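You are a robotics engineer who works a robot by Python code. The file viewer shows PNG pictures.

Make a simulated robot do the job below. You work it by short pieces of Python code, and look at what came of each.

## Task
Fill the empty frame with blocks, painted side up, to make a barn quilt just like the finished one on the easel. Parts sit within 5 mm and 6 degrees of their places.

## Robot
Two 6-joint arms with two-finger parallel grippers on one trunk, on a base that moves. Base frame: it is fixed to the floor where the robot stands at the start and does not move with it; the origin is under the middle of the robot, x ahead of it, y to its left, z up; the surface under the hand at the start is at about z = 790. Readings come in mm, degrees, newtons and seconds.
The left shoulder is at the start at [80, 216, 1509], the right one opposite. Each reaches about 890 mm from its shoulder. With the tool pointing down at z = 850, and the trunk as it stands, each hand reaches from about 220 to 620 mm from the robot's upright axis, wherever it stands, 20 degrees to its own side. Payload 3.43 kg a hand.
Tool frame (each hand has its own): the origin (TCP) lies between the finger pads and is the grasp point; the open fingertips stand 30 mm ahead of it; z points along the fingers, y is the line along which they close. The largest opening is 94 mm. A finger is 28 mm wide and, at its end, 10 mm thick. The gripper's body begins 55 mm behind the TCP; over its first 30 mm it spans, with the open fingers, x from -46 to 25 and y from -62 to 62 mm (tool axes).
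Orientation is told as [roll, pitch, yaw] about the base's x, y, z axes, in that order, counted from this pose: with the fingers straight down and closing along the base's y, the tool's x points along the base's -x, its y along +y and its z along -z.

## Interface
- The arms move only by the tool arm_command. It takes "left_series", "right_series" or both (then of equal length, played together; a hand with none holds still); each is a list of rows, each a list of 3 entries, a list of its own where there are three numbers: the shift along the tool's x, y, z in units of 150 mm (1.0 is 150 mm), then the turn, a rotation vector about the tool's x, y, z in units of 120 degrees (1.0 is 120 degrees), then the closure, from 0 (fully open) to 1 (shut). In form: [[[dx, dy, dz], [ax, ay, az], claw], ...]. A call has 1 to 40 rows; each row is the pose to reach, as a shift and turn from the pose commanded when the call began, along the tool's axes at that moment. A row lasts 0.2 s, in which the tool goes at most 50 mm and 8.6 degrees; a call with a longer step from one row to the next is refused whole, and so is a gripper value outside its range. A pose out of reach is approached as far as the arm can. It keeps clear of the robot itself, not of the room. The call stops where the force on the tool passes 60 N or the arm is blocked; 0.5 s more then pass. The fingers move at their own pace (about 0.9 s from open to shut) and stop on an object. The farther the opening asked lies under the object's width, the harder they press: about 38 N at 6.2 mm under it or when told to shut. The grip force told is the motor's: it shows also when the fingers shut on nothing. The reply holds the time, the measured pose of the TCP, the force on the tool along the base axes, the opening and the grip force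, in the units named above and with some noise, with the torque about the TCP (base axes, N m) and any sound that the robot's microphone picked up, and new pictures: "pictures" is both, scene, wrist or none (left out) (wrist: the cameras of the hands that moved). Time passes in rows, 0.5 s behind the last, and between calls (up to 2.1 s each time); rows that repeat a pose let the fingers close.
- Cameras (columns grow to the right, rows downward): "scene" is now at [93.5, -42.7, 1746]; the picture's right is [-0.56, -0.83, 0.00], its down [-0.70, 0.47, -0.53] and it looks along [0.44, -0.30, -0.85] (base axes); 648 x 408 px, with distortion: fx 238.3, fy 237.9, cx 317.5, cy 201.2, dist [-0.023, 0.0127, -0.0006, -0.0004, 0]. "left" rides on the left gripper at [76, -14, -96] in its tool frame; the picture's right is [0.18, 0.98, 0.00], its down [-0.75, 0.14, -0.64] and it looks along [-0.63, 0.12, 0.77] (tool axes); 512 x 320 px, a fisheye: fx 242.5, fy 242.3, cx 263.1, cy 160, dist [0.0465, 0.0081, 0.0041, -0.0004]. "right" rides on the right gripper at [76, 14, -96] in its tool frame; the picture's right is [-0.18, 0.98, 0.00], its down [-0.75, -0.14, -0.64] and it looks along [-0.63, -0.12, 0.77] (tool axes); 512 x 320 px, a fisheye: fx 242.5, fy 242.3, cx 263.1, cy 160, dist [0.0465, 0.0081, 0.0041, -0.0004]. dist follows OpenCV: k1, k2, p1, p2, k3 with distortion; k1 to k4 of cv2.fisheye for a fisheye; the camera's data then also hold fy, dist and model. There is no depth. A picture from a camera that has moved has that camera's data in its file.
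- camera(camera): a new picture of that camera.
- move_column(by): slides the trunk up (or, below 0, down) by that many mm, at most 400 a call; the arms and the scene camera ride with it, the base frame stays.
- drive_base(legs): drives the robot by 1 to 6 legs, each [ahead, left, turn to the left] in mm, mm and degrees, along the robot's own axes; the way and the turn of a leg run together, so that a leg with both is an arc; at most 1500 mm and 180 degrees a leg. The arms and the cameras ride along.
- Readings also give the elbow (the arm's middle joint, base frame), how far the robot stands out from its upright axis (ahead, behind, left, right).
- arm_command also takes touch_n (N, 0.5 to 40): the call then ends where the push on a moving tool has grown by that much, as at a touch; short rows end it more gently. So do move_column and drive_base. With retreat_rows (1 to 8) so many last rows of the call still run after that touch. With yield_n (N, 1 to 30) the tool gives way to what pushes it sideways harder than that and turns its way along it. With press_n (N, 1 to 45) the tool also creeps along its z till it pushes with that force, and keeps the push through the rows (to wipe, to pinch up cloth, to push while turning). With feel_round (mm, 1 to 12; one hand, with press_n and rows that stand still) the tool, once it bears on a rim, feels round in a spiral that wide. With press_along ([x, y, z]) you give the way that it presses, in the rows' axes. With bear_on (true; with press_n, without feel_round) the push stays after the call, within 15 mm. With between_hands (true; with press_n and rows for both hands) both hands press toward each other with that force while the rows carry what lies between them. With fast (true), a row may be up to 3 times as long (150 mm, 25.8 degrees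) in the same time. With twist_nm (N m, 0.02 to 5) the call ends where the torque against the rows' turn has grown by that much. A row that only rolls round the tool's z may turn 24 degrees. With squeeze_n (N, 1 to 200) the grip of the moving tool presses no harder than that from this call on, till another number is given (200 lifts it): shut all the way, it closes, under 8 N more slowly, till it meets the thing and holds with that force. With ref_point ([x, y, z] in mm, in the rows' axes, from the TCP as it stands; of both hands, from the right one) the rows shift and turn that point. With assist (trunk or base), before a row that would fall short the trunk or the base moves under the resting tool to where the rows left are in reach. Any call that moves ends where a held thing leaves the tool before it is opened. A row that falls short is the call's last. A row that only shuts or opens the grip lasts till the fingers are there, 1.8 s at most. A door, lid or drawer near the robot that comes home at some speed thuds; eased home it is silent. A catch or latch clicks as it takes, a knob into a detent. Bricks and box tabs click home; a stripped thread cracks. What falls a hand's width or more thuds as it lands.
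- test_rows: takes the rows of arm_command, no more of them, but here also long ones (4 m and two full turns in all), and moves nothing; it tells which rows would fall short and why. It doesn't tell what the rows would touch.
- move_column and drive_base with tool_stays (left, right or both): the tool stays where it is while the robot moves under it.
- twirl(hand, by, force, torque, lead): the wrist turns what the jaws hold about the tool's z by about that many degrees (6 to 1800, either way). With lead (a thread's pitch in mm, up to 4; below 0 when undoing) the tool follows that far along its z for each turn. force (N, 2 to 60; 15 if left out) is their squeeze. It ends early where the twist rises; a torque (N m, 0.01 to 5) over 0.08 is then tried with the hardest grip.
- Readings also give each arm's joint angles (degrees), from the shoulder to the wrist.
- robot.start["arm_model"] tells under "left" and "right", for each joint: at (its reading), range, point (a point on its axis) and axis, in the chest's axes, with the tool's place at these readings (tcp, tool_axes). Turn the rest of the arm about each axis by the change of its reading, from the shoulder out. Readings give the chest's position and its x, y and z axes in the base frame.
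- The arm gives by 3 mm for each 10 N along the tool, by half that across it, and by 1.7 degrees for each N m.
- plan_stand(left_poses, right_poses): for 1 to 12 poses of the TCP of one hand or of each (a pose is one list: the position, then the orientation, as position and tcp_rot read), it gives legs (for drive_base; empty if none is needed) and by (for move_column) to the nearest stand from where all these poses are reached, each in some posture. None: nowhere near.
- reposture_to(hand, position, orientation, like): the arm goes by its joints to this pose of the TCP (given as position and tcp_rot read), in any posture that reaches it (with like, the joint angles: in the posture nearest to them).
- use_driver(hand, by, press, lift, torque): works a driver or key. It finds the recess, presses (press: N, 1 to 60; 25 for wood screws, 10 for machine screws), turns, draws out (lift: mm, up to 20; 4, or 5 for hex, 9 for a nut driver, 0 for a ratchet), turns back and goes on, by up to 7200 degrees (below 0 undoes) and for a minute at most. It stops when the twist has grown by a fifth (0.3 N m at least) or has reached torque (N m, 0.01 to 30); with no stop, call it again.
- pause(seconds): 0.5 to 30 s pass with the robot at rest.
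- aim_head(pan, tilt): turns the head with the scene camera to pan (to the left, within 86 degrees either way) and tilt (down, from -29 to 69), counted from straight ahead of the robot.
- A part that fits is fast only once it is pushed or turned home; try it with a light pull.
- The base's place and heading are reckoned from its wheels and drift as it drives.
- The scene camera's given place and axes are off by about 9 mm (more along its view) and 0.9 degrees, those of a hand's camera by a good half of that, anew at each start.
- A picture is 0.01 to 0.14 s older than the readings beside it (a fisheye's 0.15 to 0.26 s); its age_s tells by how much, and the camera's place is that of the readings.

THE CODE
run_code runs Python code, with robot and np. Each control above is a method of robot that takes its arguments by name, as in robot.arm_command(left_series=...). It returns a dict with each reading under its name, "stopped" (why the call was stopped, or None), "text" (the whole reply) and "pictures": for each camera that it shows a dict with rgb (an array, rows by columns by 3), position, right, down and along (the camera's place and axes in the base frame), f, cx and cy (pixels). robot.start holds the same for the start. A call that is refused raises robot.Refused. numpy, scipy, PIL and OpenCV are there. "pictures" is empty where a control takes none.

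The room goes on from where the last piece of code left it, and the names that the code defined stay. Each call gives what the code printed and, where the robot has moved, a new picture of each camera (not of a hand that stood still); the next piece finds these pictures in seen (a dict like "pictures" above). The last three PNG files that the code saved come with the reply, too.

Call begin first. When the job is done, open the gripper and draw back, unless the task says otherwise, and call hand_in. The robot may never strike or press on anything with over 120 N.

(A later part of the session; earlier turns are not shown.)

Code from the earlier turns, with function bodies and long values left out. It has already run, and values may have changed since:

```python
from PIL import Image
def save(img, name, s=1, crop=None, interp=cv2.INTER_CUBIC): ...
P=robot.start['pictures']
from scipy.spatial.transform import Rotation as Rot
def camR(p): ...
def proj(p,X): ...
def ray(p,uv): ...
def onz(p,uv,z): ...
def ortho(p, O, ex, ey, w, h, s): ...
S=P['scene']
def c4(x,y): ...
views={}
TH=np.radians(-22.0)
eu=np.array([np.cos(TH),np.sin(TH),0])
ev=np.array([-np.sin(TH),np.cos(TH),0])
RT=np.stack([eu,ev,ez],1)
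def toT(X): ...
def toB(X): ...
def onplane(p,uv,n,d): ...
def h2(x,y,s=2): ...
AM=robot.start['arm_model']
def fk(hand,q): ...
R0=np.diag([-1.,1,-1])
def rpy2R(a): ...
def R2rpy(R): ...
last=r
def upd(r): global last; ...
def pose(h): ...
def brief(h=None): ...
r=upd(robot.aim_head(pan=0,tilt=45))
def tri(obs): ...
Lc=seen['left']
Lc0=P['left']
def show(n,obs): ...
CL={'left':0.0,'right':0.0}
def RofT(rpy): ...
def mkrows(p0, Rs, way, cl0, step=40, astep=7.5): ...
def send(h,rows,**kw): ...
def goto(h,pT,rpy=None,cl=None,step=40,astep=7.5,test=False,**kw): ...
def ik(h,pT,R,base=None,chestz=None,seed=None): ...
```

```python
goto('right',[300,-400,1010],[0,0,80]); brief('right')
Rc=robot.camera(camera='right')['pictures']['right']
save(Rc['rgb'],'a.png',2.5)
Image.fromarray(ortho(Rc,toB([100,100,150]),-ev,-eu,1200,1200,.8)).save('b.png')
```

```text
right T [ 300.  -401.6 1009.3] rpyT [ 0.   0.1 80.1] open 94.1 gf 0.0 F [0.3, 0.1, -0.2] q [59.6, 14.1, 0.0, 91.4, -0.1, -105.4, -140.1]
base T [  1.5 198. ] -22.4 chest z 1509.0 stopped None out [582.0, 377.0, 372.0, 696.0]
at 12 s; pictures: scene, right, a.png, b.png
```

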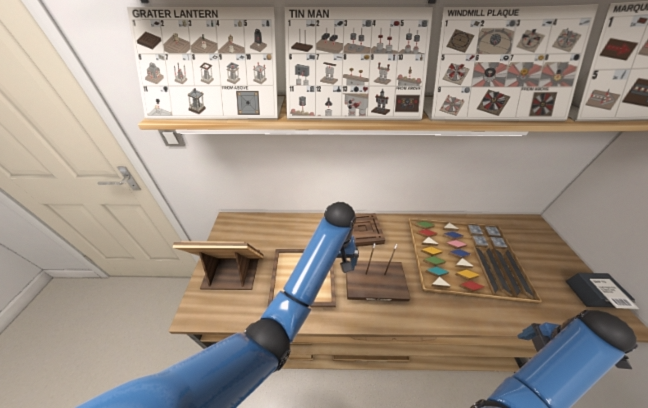

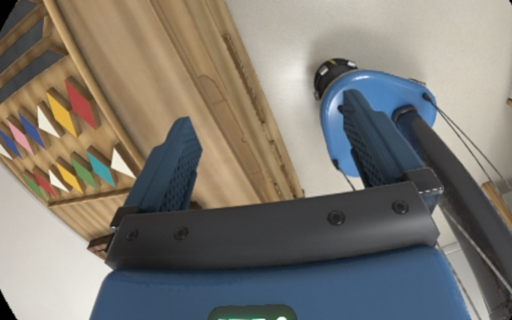

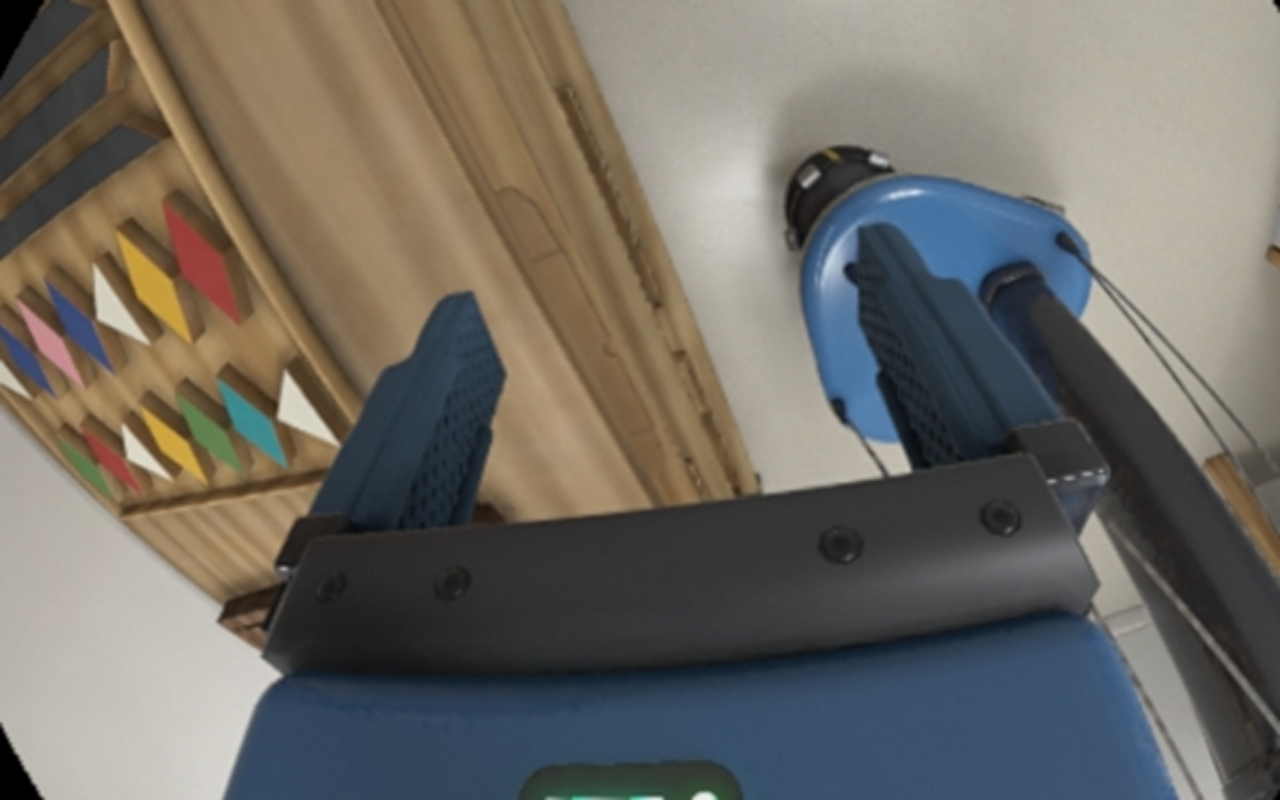

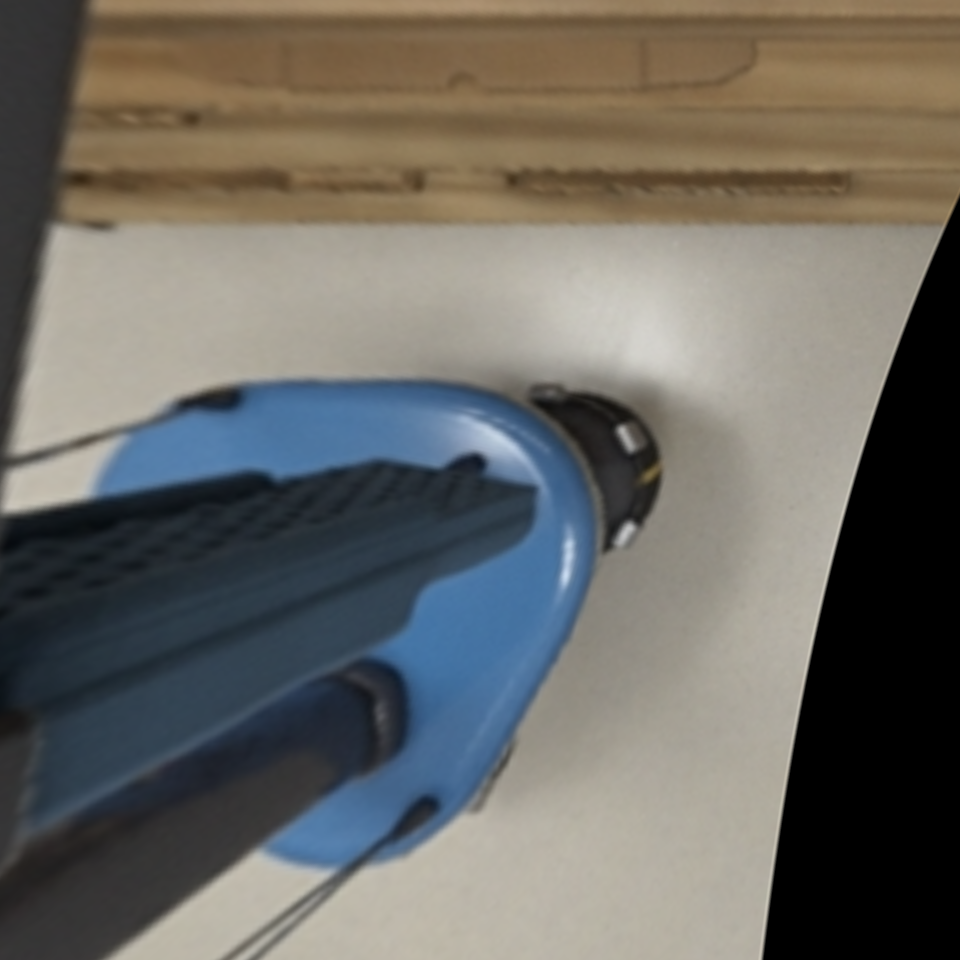

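```python
goto('right',[260,-300,1100],[0,0,0])
def drive_to(u,v,hd=0,**kw):
    b=last['robot x, y, heading']; d=toB([u,v,0])[:2]-np.array(b[:2]); a=np.radians(b[2])
    dt=hd+np.degrees(TH)-b[2]
    loc=[d[0]*np.cos(a)+d[1]*np.sin(a),-d[0]*np.sin(a)+d[1]*np.cos(a)]
    legs=[[float(loc[0]),float(loc[1]),float(dt) if abs(dt)<1.5 else 0.]]
    if abs(dt)>=1.5: legs.append([0,0,float(dt)])
    r=upd(robot.drive_base(legs=legs,**kw))
    if r['stopped']: print('STOPPED',r['stopped'])
    return r
drive_to(100,340); brief()
for p,y in [([790,290,1085],0),([790,290,1085],135),([790,450,1085],140),([790,570,1085],165),([790,290,1085],-135)]:
    print(p,y,ik('left',p,[0,0,y]))
```

```text
left T [ 628.6  285.1 1107.2] rpyT [0.  0.  0.1] open 93.9 gf 0.0 F [-0.8, -0.3, -0.4] q [-31.1, 31.2, 0.0, 83.1, 0.0, -114.3, 31.1]
right T [ 384.3 -207.4 1053.6] rpyT [-0.2  0.1 42.8] open 94.1 gf 0.1 F [1.3, -1.4, -0.2] q [58.4, 7.7, 0.0, 107.7, 0.0, -115.1, -101.2]
base T [ 97.5 337.5] -22.2 chest z 1507.8 stopped None out [583.0, 390.0, 349.0, 609.0]
[790, 290, 1085] 0 (array([-23.1,  65.8,   0. ,  12.5,  -0. , -75.9,  23.3]), 12.1, array([[ 496.,  416., 1393.],
       [ 774.,  297., 1293.]]))
[790, 290, 1085] 135 (array([-23.1,  65.8,   0. ,  12.5,  -0. , -75.9, 158.3]), 12.2, array([[ 496.,  416., 1393.],
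       [ 774.,  297., 1293.]]))
[790, 450, 1085] 140 (array([ -9.4,  50. ,   0. ,  44.3,  -0. , -94.3, 149.6]), 0.0, array([[ 475.,  503., 1303.],
       [ 790.,  450., 1290.]]))
[790, 570, 1085] 165 (array([  1.8,  47.6,   0. ,  48.8,  -0. , -96.4, 163.4]), 0.0, array([[ 471.,  561., 1291.],
       [ 790.,  570., 1290.]]))
[790, 290, 1085] -135 (array([ -23.1,   65.8,    0. ,   12.5,   -0. ,  -75.9, -111.7]), 12.2, array([[ 496.,  417., 1393.],
       [ 774.,  297., 1293.]]))
at 17 s; pictures: scene, right, left
```

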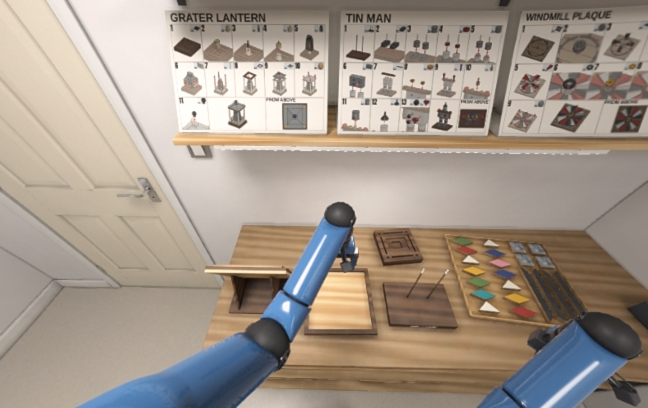

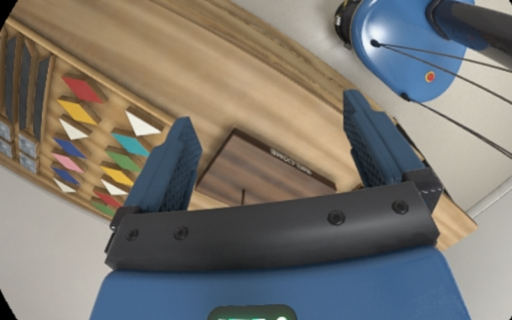

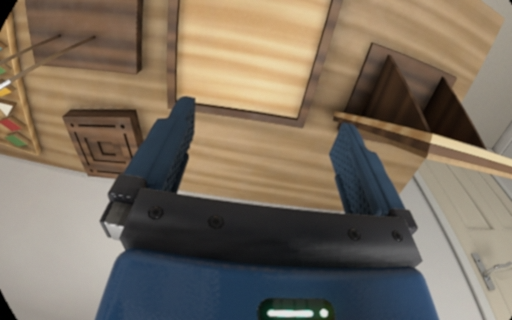

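```python
def err(h,pT,R):
    p,Rm=pose(h); return np.linalg.norm(toT(p)-np.array(pT)), np.degrees(Rot.from_matrix(Rm.T@R).magnitude())
def go(h,pT,rpy=None,tol=6,**kw):
    R=pose(h)[1] if rpy is None else (RofT(rpy) if np.ndim(rpy)==1 else rpy)
    r=goto(h,pT,R,**kw); e=err(h,pT,R)
    if (e[0]>tol or e[1]>3) and 'touch_n' not in kw:
        print(r['text']); raise RuntimeError(f'fell short {e}')
    return r
def cam(h):
    return robot.camera(camera=h)['pictures'][h]
go('left',[750,340,1065],[0,0,0])
go('left',[760,350,1065],[0,0,125]); brief('left')
E1=cam('left'); save(E1['rgb'],'a.png',2.5)
```

```text
left T [ 759.6  351.1 1061.2] rpyT [ 1.000e-01 -1.000e-01  1.251e+02] open 93.9 gf 0.1 F [0.3, -0.2, -0.3] q [-19.2, 48.6, 0.0, 42.9, 0.0, -91.6, 144.4]
base T [ 97.3 337.2] -22.3 chest z 1507.5 stopped None out [742.0, 390.0, 348.0, 610.0]
at 22 s; pictures: scene, left, a.png
```

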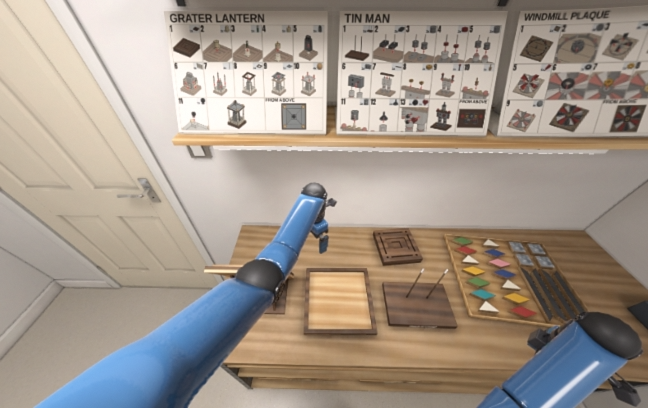

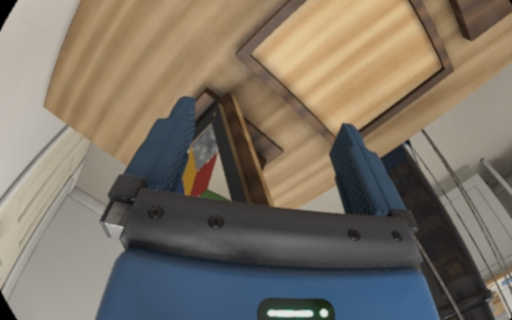

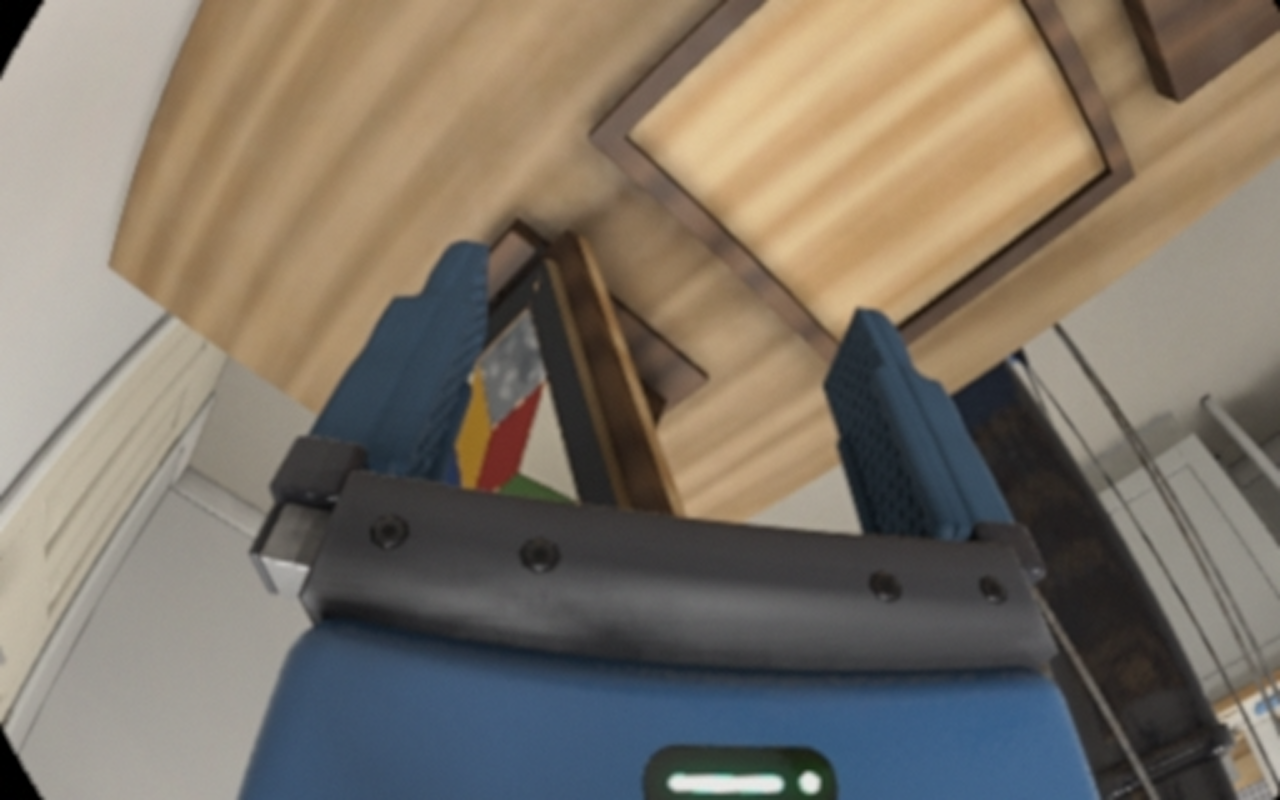

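```python
go('left',[790,450,1070],[0,0,140])
go('left',[795,565,1075],[0,0,165]); brief('left')
E2=cam('left'); save(E2['rgb'],'a.png',2.5)
for pit in (10,15,20):
    R=RT@Rot.from_euler('y',pit,degrees=True).as_matrix()@rpy2R([0,0,165])
    print(pit,toT(R[:,2]).round(2),ik('left',[810-205*np.sin(np.radians(pit)),565,1085],R))
```

```text
left T [ 795.1  564.4 1076.2] rpyT [-1.000e-01  1.000e-01  1.648e+02] open 93.9 gf 0.1 F [0.1, 0.2, 0.5] q [1.0, 48.3, 0.0, 45.9, -0.1, -94.0, 163.7]
base T [ 97.2 337.3] -22.3 chest z 1508.2 stopped None out [798.0, 390.0, 349.0, 610.0]
10 [-0.17 -0.   -0.98] (array([  1.4,  53.9,   0. ,  35.9,  -0.2, -99.8, 163.9]), 0.0, array([[ 493.,  559., 1325.],
       [ 810.,  565., 1287.]]))
15 [-0.26  0.   -0.97] (array([   1.4,   54.1,    0. ,   34.8,   -0.3, -103.9,  163.9]), 0.0, array([[ 493.,  559., 1326.],
       [ 810.,  565., 1283.]]))
20 [-0.34 -0.   -0.94] (array([   1.4,   54.4,    0. ,   33.2,   -0.4, -107.6,  163.8]), 0.0, array([[ 494.,  559., 1328.],
       [ 810.,  565., 1278.]]))
at 25 s; pictures: scene, left, a.png
```

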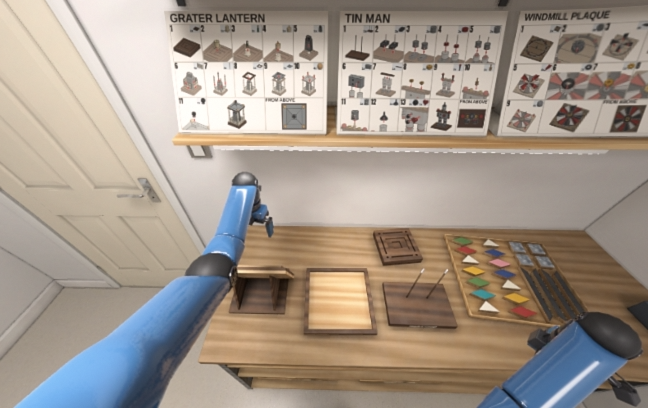

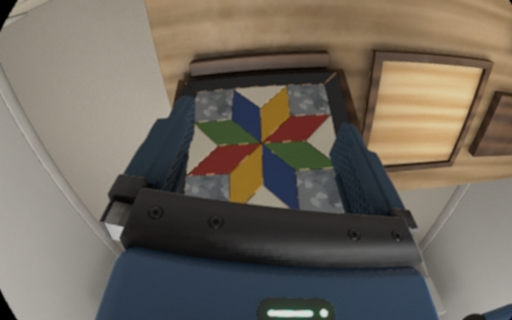

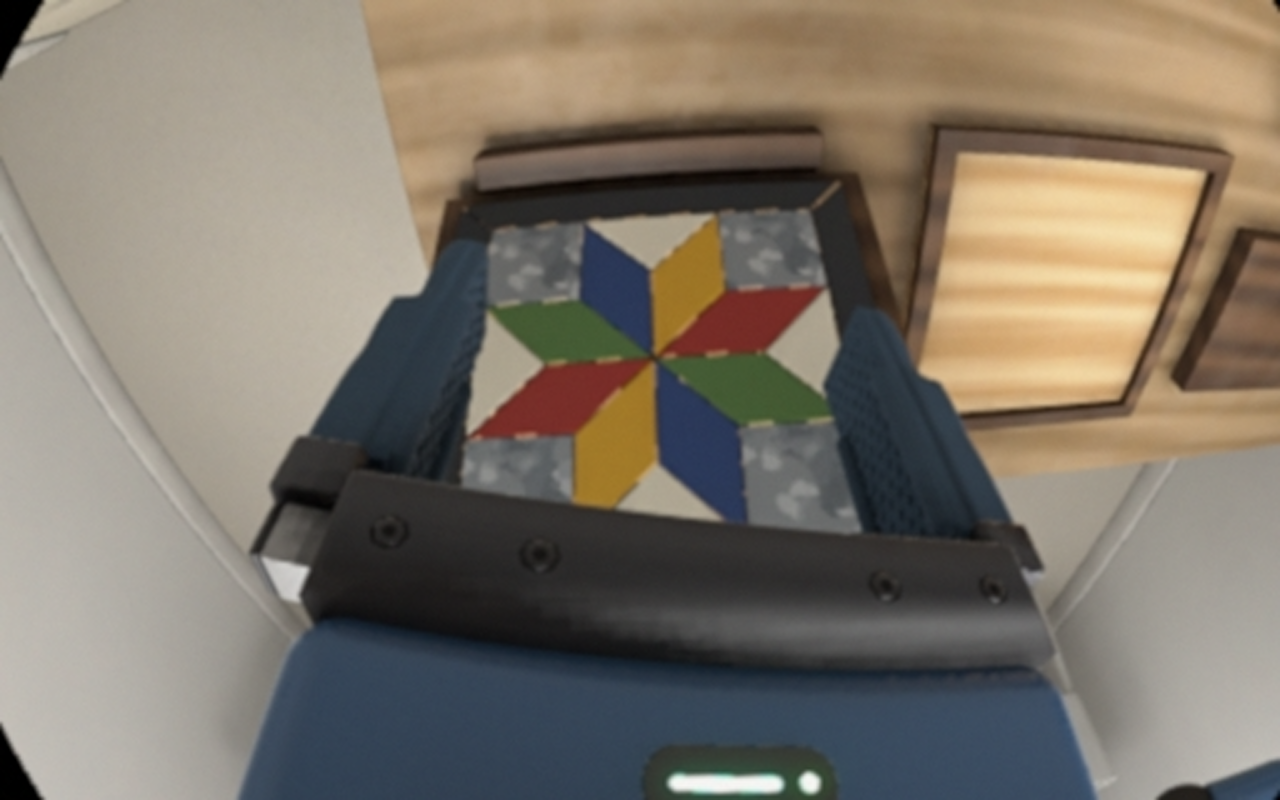

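```python
R=RT@Rot.from_euler('y',20,degrees=True).as_matrix()@rpy2R([0,0,167])
go('left',[745,565,1100],R); brief('left')
robot.pause(seconds=0.5)
E3=cam('left'); save(E3['rgb'],'a.png',3)
```

```text
left T [ 744.5  563.8 1099.8] rpyT [  4.4 -19.6 166.3] open 93.9 gf 0.1 F [0.2, -0.8, 0.4] q [0.9, 55.0, 0.0, 34.8, -0.5, -109.9, 166.0]
base T [ 97.3 337.2] -22.3 chest z 1508.2 stopped None out [782.0, 390.0, 348.0, 610.0]
at 27 s; pictures: scene, left, a.png
```

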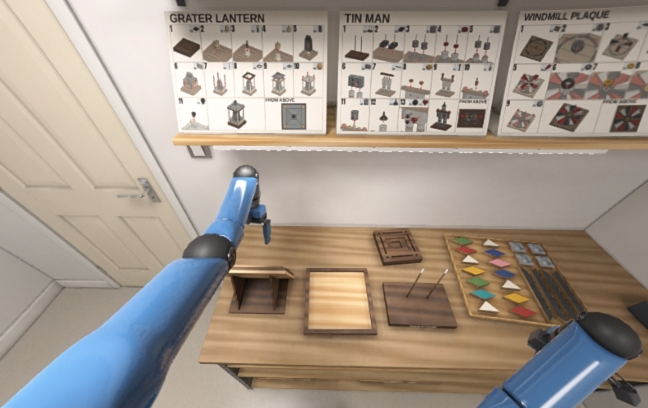

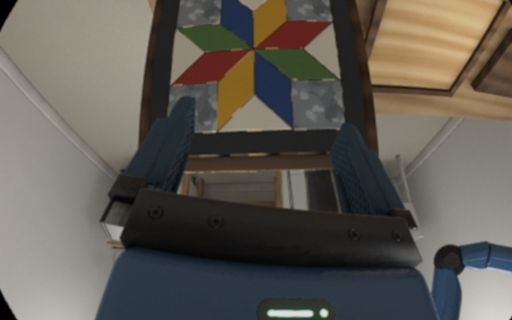

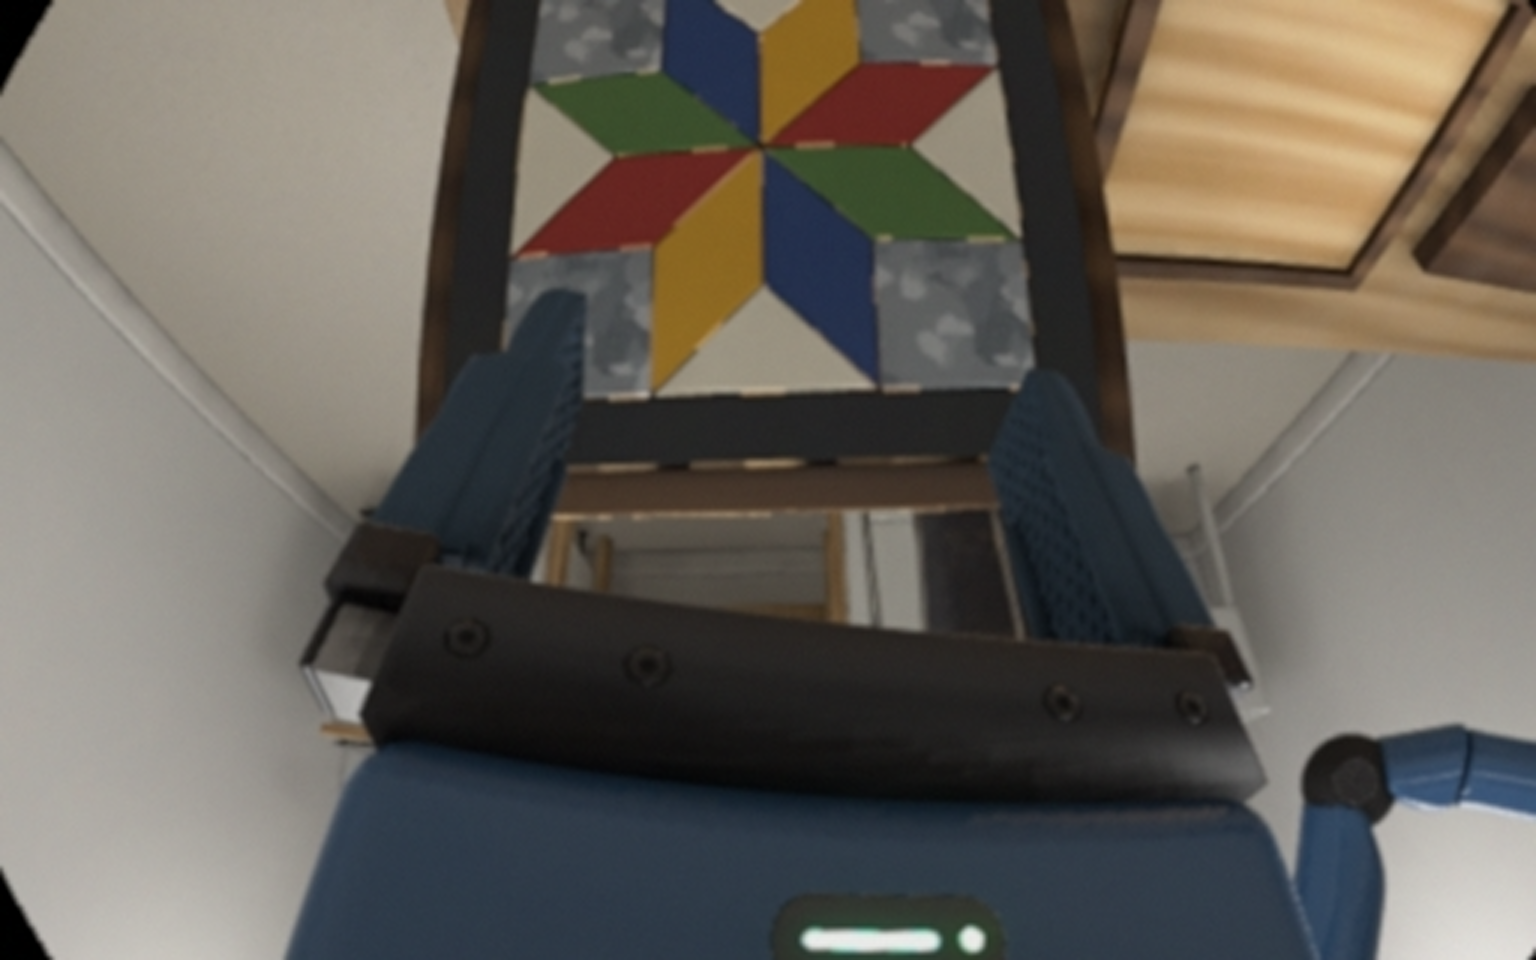

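```python
def e2(x,y): return h2(x,y,2.5)
def e3(x,y): return h2(x,y,3)
pairs={'c':((655,357),(762,147)),'n':((656,462),(764,285)),'s':((651,270),(759,35)),'e':((546,362),(617,154)),'w':((769,352),(912,145)),'ne':((574,434),(655,245)),'nw':((741,425),(876,236)),'se':((580,300),(663,71)),'sw':((725,291),(861,62)),'ten':((470,438),(514,257)),'tes':((489,306),(533,83)),'tws':((826,287),(998,66))}
EP={}
for k,(a,b) in pairs.items():
    X,e=tri([(E2,e2(*a)),(E3,e3(*b))]); EP[k]=X; print(k,toT(X).round(1),e)
A=np.array(list(EP.values())); c=A.mean(0); n=np.linalg.svd(A-c)[2][2]; n*=np.sign(n@eu); print(toT(n))
ex=EP['e']-EP['w']; ex-=n*(ex@n); ex/=np.linalg.norm(ex); ey=np.cross(ex,n)
print(toT(ex),toT(ey))
a=ortho(E2,EP['c'],ex,ey,290,290,2.7); b=ortho(E3,EP['c'],ex,ey,290,290,2.7)
Image.fromarray(np.hstack([a,b])).save('a.png')
go('left',[790,540,1080],[0,0,160])
go('left',[775,370,1065],[0,0,120])
go('left',[680,250,1040],[0,0,0]); brief('left')
```

```text
c [520.9 591.1 676.3] [3.2, 3.2]
n [-188.2  646.9  118.6] [11.1, 11.1]
s [606.7 588.1 653.6] [2.7, 2.7]
e [563.8 687.2 734.3] [2.0, 2.0]
w [558.5 485.  732.8] [2.9, 2.9]
ne [479.2 674.8 738.8] [2.7, 2.7]
nw [557.9 519.3 827.7] [2.7, 2.7]
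se [632.1 643.  747.4] [1.8, 1.8]
sw [647.6 526.6 777.2] [2.3, 2.3]
ten [608.4 710.8 883.2] [1.2, 1.2]
tes [678.8 691.3 829.9] [1.5, 1.5]
tws [668.5 459.9 816.7] [2.2, 2.2]
[ 0.64066431  0.17052085 -0.7486467 ]
[-0.09170728  0.98504175  0.14588534] [-0.76232475  0.02480717 -0.64671909]
left T [ 679.2  249.5 1041.8] rpyT [-0.1 -0.3  0.2] open 93.9 gf 0.1 F [-0.6, 0.1, -0.5] q [-31.4, 40.8, 0.0, 53.7, 0.0, -94.2, 31.4]
base T [ 97.3 337.2] -22.3 chest z 1509.0 stopped None out [632.0, 390.0, 348.0, 610.0]
at 34 s; pictures: scene, left, a.png
```

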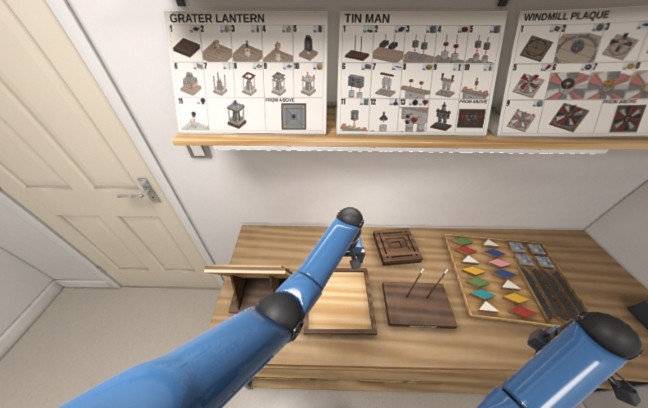

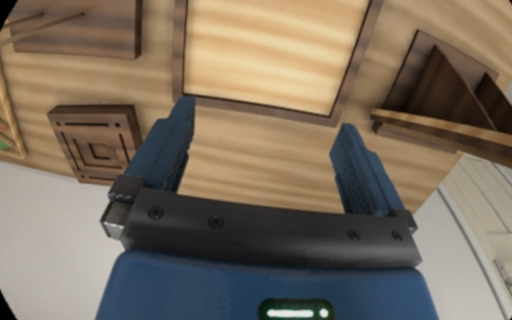

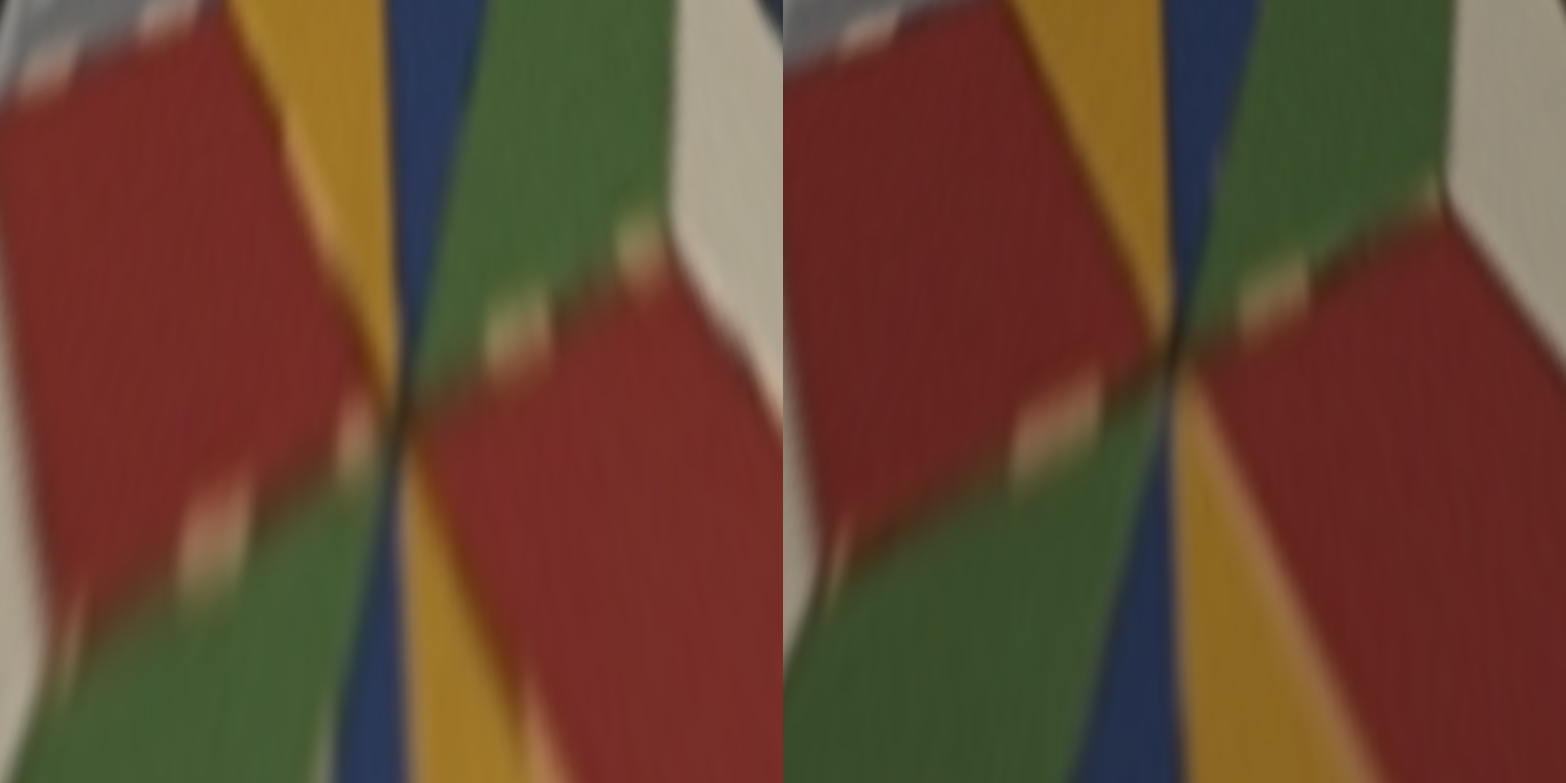

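```python
from scipy.optimize import least_squares
s2=np.sqrt(.5)
ideal={'c':(0,0),'n':(0,1),'s':(0,-1),'e':(1,0),'w':(-1,0),'ne':(s2,s2),'nw':(-s2,s2),'se':(s2,-s2),'sw':(-s2,-s2),'ten':(1+s2,s2),'tes':(1+s2,-s2),'tws':(-1-s2,-s2)}
outs=[]
for j,(E,f) in enumerate([(E2,e2),(E3,e3)]):
    uv=np.array([f(*pairs[k][j]) for k in ideal]); Q=np.array([list(ideal[k])+[0] for k in ideal])*53
    Rg=np.stack([ev,toB([-.3,0,.95]),toB([.95,0,.3])],1)
    def res(x): return (proj(E,Q@(Rot.from_rotvec(x[:3]).as_matrix()@Rg).T+x[3:])-uv).ravel()
    s=least_squares(res,np.r_[0,0,0,toB([690,570,930])]); Rq=Rot.from_rotvec(s.x[:3]).as_matrix()@Rg
    print(toT(s.x[3:]).round(1),toT(Rq[:,2]).round(2),np.abs(s.fun).max())
    outs.append(ortho(E,s.x[3:],Rq[:,0],-Rq[:,1],280,280,2.8))
Image.fromarray(np.hstack(outs)).save('a.png')
for p,y in [([480,300,950],0),([400,600,950],30),([200,900,950],80)]:
    print(p,ik('left',p,[0,0,y]))
go('left',[490,280,950],[0,0,0])
go('left',[420,560,930],[0,0,20])
go('left',[330,800,930],[0,0,55])
go('left',[180,900,930],[0,0,85]); brief()
```

```text
[702.2 575.1 935.7] [0.9  0.   0.42] 1.8053592765958228
[700.2 574.4 938.4] [ 0.9  -0.01  0.42] 1.0663120235616503
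[480, 300, 950] (array([-39.6,   5.9,   0. ,  91.2,  -0. , -97.1,  39.9]), 0.0, array([[ 235.,  505., 1152.],
       [ 480.,  300., 1155.]]))
[400, 600, 950] (array([ 12.4, -20.6,   0. , 116.9,  -0. , -96.3,  17.9]), 0.0, array([[  87.,  533., 1157.],
       [ 400.,  600., 1155.]]))
[200, 900, 950] (array([ 86.7,  -1.3,   0. ,  99.6,  -0. , -98.3,  -6.4]), 0.0, array([[ 180.,  581., 1146.],
       [ 200.,  900., 1155.]]))
clock: 38.8
left_position: [602.9, 464.3, 929.7]
left_tcp_rot: [-0.2, 0.2, 11.9]
left_force: [0.2, 0.2, 0.0]
left_torque: [0.0, 0.01, 0.02]
left_opening: 93.9
left_gripper_force: 0.1
left_joint angles: [26.9, -19.8, 0.0, 112.9, 0.1, -93.2, 7.0]
left_elbow: [286.8, 436.8, 1156.8]
left hand out of reach, approached as far as the arm can: row 3 (row 3: the arm would meet the robot's body; short by 7.0 mm and 1.0 degrees)
right_position: [277.1, -337.3, 1052.0]
right_tcp_rot: [-0.2, 0.0, 20.8]
right_force: [0.6, 0.3, 0.5]
right_torque: [-0.02, 0.01, 0.01]
right_opening: 94.1
right_gripper_force: 0.1
right_joint angles: [58.4, 7.7, 0.0, 107.7, 0.0, -115.1, -101.2]
right_elbow: [226.9, -37.9, 1152.2]
left joints allow a turn about the tool's z of: [180.0, -160.0]
trunk travel left (down, up): [-840.0, 0.0]
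robot x, y, heading: [216.5, 276.2, -22.3]
stands out: [338.0, 390.0, 380.0, 610.0]
chest position: [219.1, 275.4, 1509.0]
chest axes: [[0.9275, -0.3739, -0.0004], [0.3739, 0.9275, 0.0], [0.0003, -0.0002, 1.0]]
head pan, tilt: [0.1, 45.0]
Traceback (most recent call last):
  File "code14", line 18, in <module>
    go('left',[330,800,930],[0,0,55])
    ~~^^^^^^^^^^^^^^^^^^^^^^^^^^^^^^^
  File "code10", line 8, in go
    print(r['text']); raise RuntimeError(f'fell short {e}')
                      ^^^^^^^^^^^^^^^^^^^^^^^^^^^^^^^^^^^^^
RuntimeError: fell short (np.float64(153.85188596112883), np.float64(21.10152513936075))
at 39 s; pictures: scene, left, a.png
```

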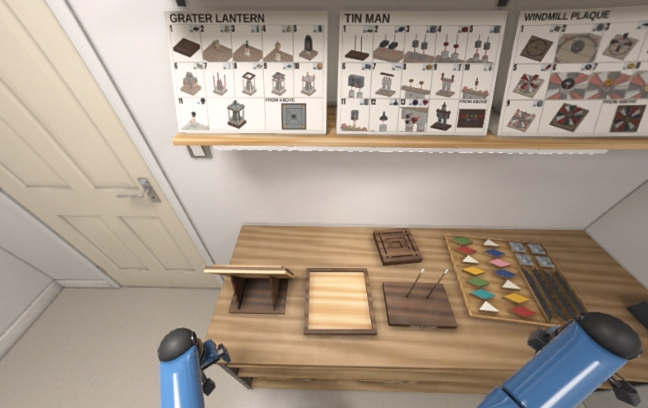

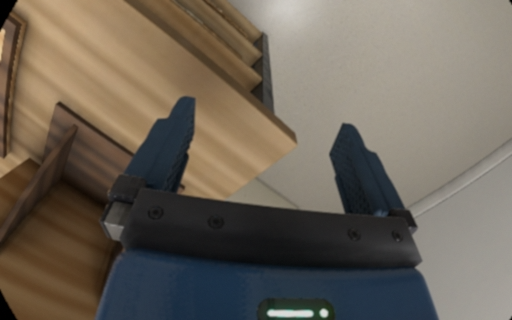

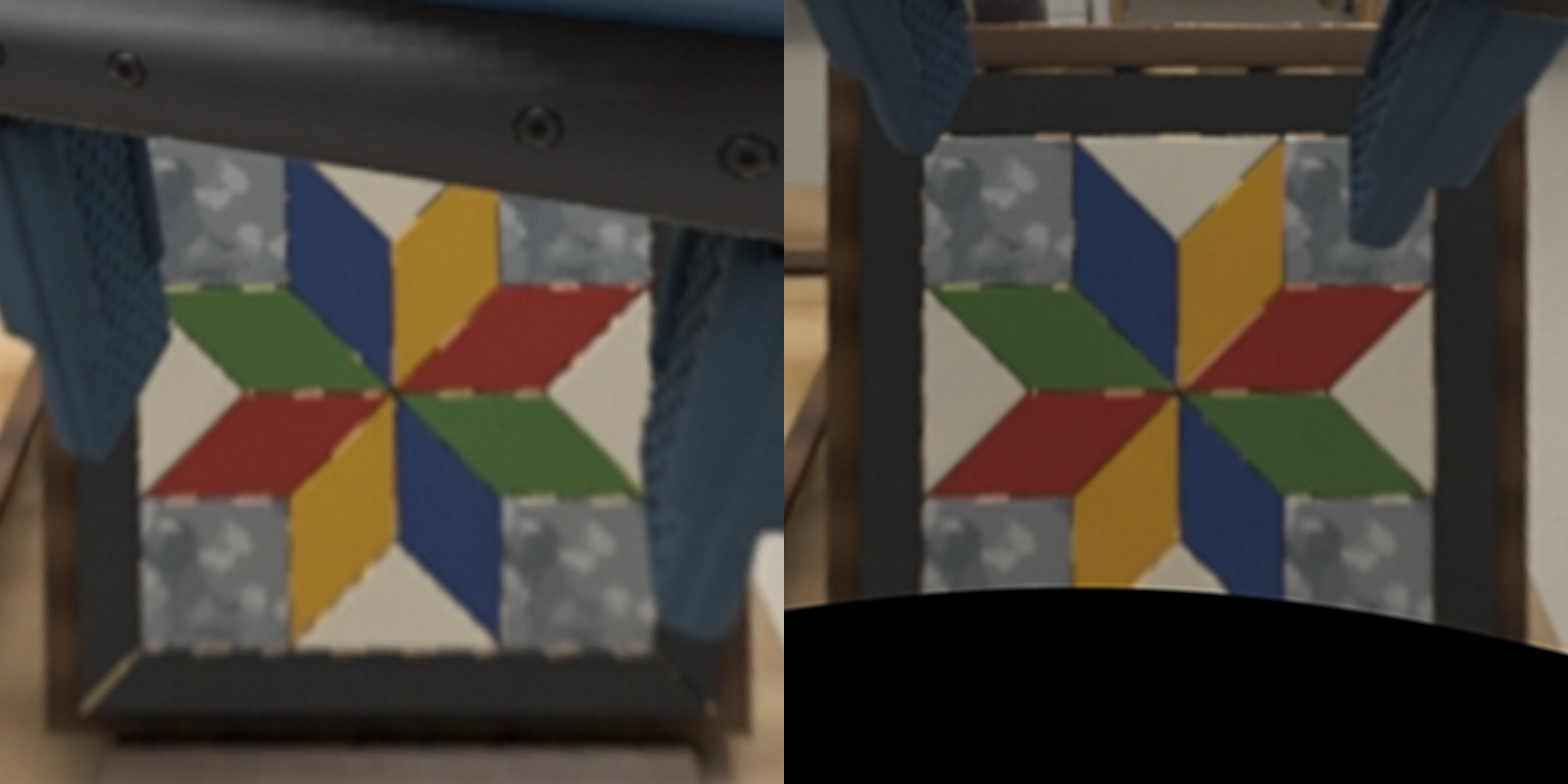

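```python
go('left',[440,760,930],[0,0,35])
go('left',[380,900,930],[0,0,55])
go('left',[200,960,930],[0,0,85]); brief()
go('right',[420,-60,950],[0,0,0]); brief('right')
```

```text
left T [198.9 956.4 927.4] rpyT [ 0.1  0.3 84.9] open 93.9 gf 0.2 F [-0.3, -0.2, 0.2] q [87.2, 7.8, 0.0, 85.2, 0.0, -93.2, -2.3]
right T [ 382.7 -208.5 1051.7] rpyT [-0.2  0.  42.8] open 94.1 gf 0.1 F [-0.2, -0.2, -0.2] q [58.4, 7.7, 0.0, 107.7, 0.0, -115.1, -101.2]
base T [ 97.1 337.2] -22.3 chest z 1508.0 stopped None out [337.0, 390.0, 667.0, 610.0]
right T [420.  -60.5 949.1] rpyT [ 0.  -0.1  0.1] open 94.1 gf 0.0 F [0.5, -0.2, -0.2] q [37.2, -8.6, 0.0, 106.9, 0.1, -98.4, -37.1]
base T [ 97.3 337.2] -22.3 chest z 1508.0 stopped None out [374.0, 390.0, 667.0, 460.0]
at 45 s; pictures: scene, right, left
```

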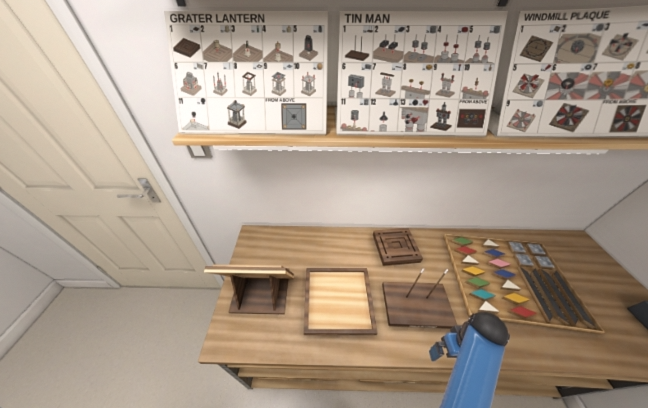

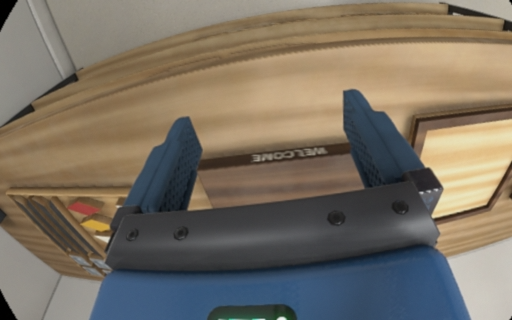

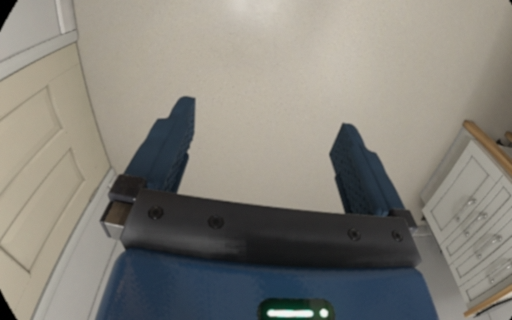

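```python
drive_to(100,446)
go('right',[500,100,1000],[0,0,0])
go('right',[580,240,1020],[0,0,0])
r=upd(robot.move_column(by=-80)); brief()
rs=[]
for i in range(6):
    r=robot.camera(camera='right'); p=r['pictures']['right']
    if 'right_position' in r:
        Rm=rpy2R(r['right_tcp_rot']); print(r['right_position'],r['right_tcp_rot'],r['robot x, y, heading'],(Rm.T@(p['position']-r['right_position'])).round(2),(Rm.T@p['along']).round(4),(Rm.T@p['right']).round(4),r['clock'])
    else: print(r.keys(),p['position'],p['along'])
save(p['rgb'],'a.png',3)
```

```text
left T [ 198.6 1065.   848.2] rpyT [ 0.   0.2 85.1] open 93.9 gf 0.1 F [0.1, -0.1, 0.6] q [87.0, 7.8, 0.0, 85.1, -0.1, -93.1, -2.2]
right T [580.2 236.  940.2] rpyT [ 0.1  0.  -0.2] open 94.1 gf 0.1 F [0.2, 0.5, -0.7] q [-0.5, 7.7, 0.0, 101.6, 0.1, -109.4, 1.1]
base T [ 99.  445.2] -21.7 chest z 1428.5 stopped None out [524.0, 388.0, 667.0, 318.0]
dict_keys(['stopped', 'text', 'taken', 'pictures']) [ 561.2   44.8 1037. ] [ 0.5409 -0.3458 -0.7667]
dict_keys(['stopped', 'text', 'taken', 'pictures']) [ 561.2   44.8 1037. ] [ 0.5409 -0.3458 -0.7667]
dict_keys(['stopped', 'text', 'taken', 'pictures']) [ 561.2   44.8 1037. ] [ 0.5409 -0.3458 -0.7667]
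dict_keys(['stopped', 'text', 'taken', 'pictures']) [ 561.2   44.8 1037. ] [ 0.5409 -0.3458 -0.7667]
dict_keys(['stopped', 'text', 'taken', 'pictures']) [ 561.2   44.8 1037. ] [ 0.5409 -0.3458 -0.7667]
dict_keys(['stopped', 'text', 'taken', 'pictures']) [ 561.2   44.8 1037. ] [ 0.5409 -0.3458 -0.7667]
at 52 s; pictures: scene, right, left, a.png
```

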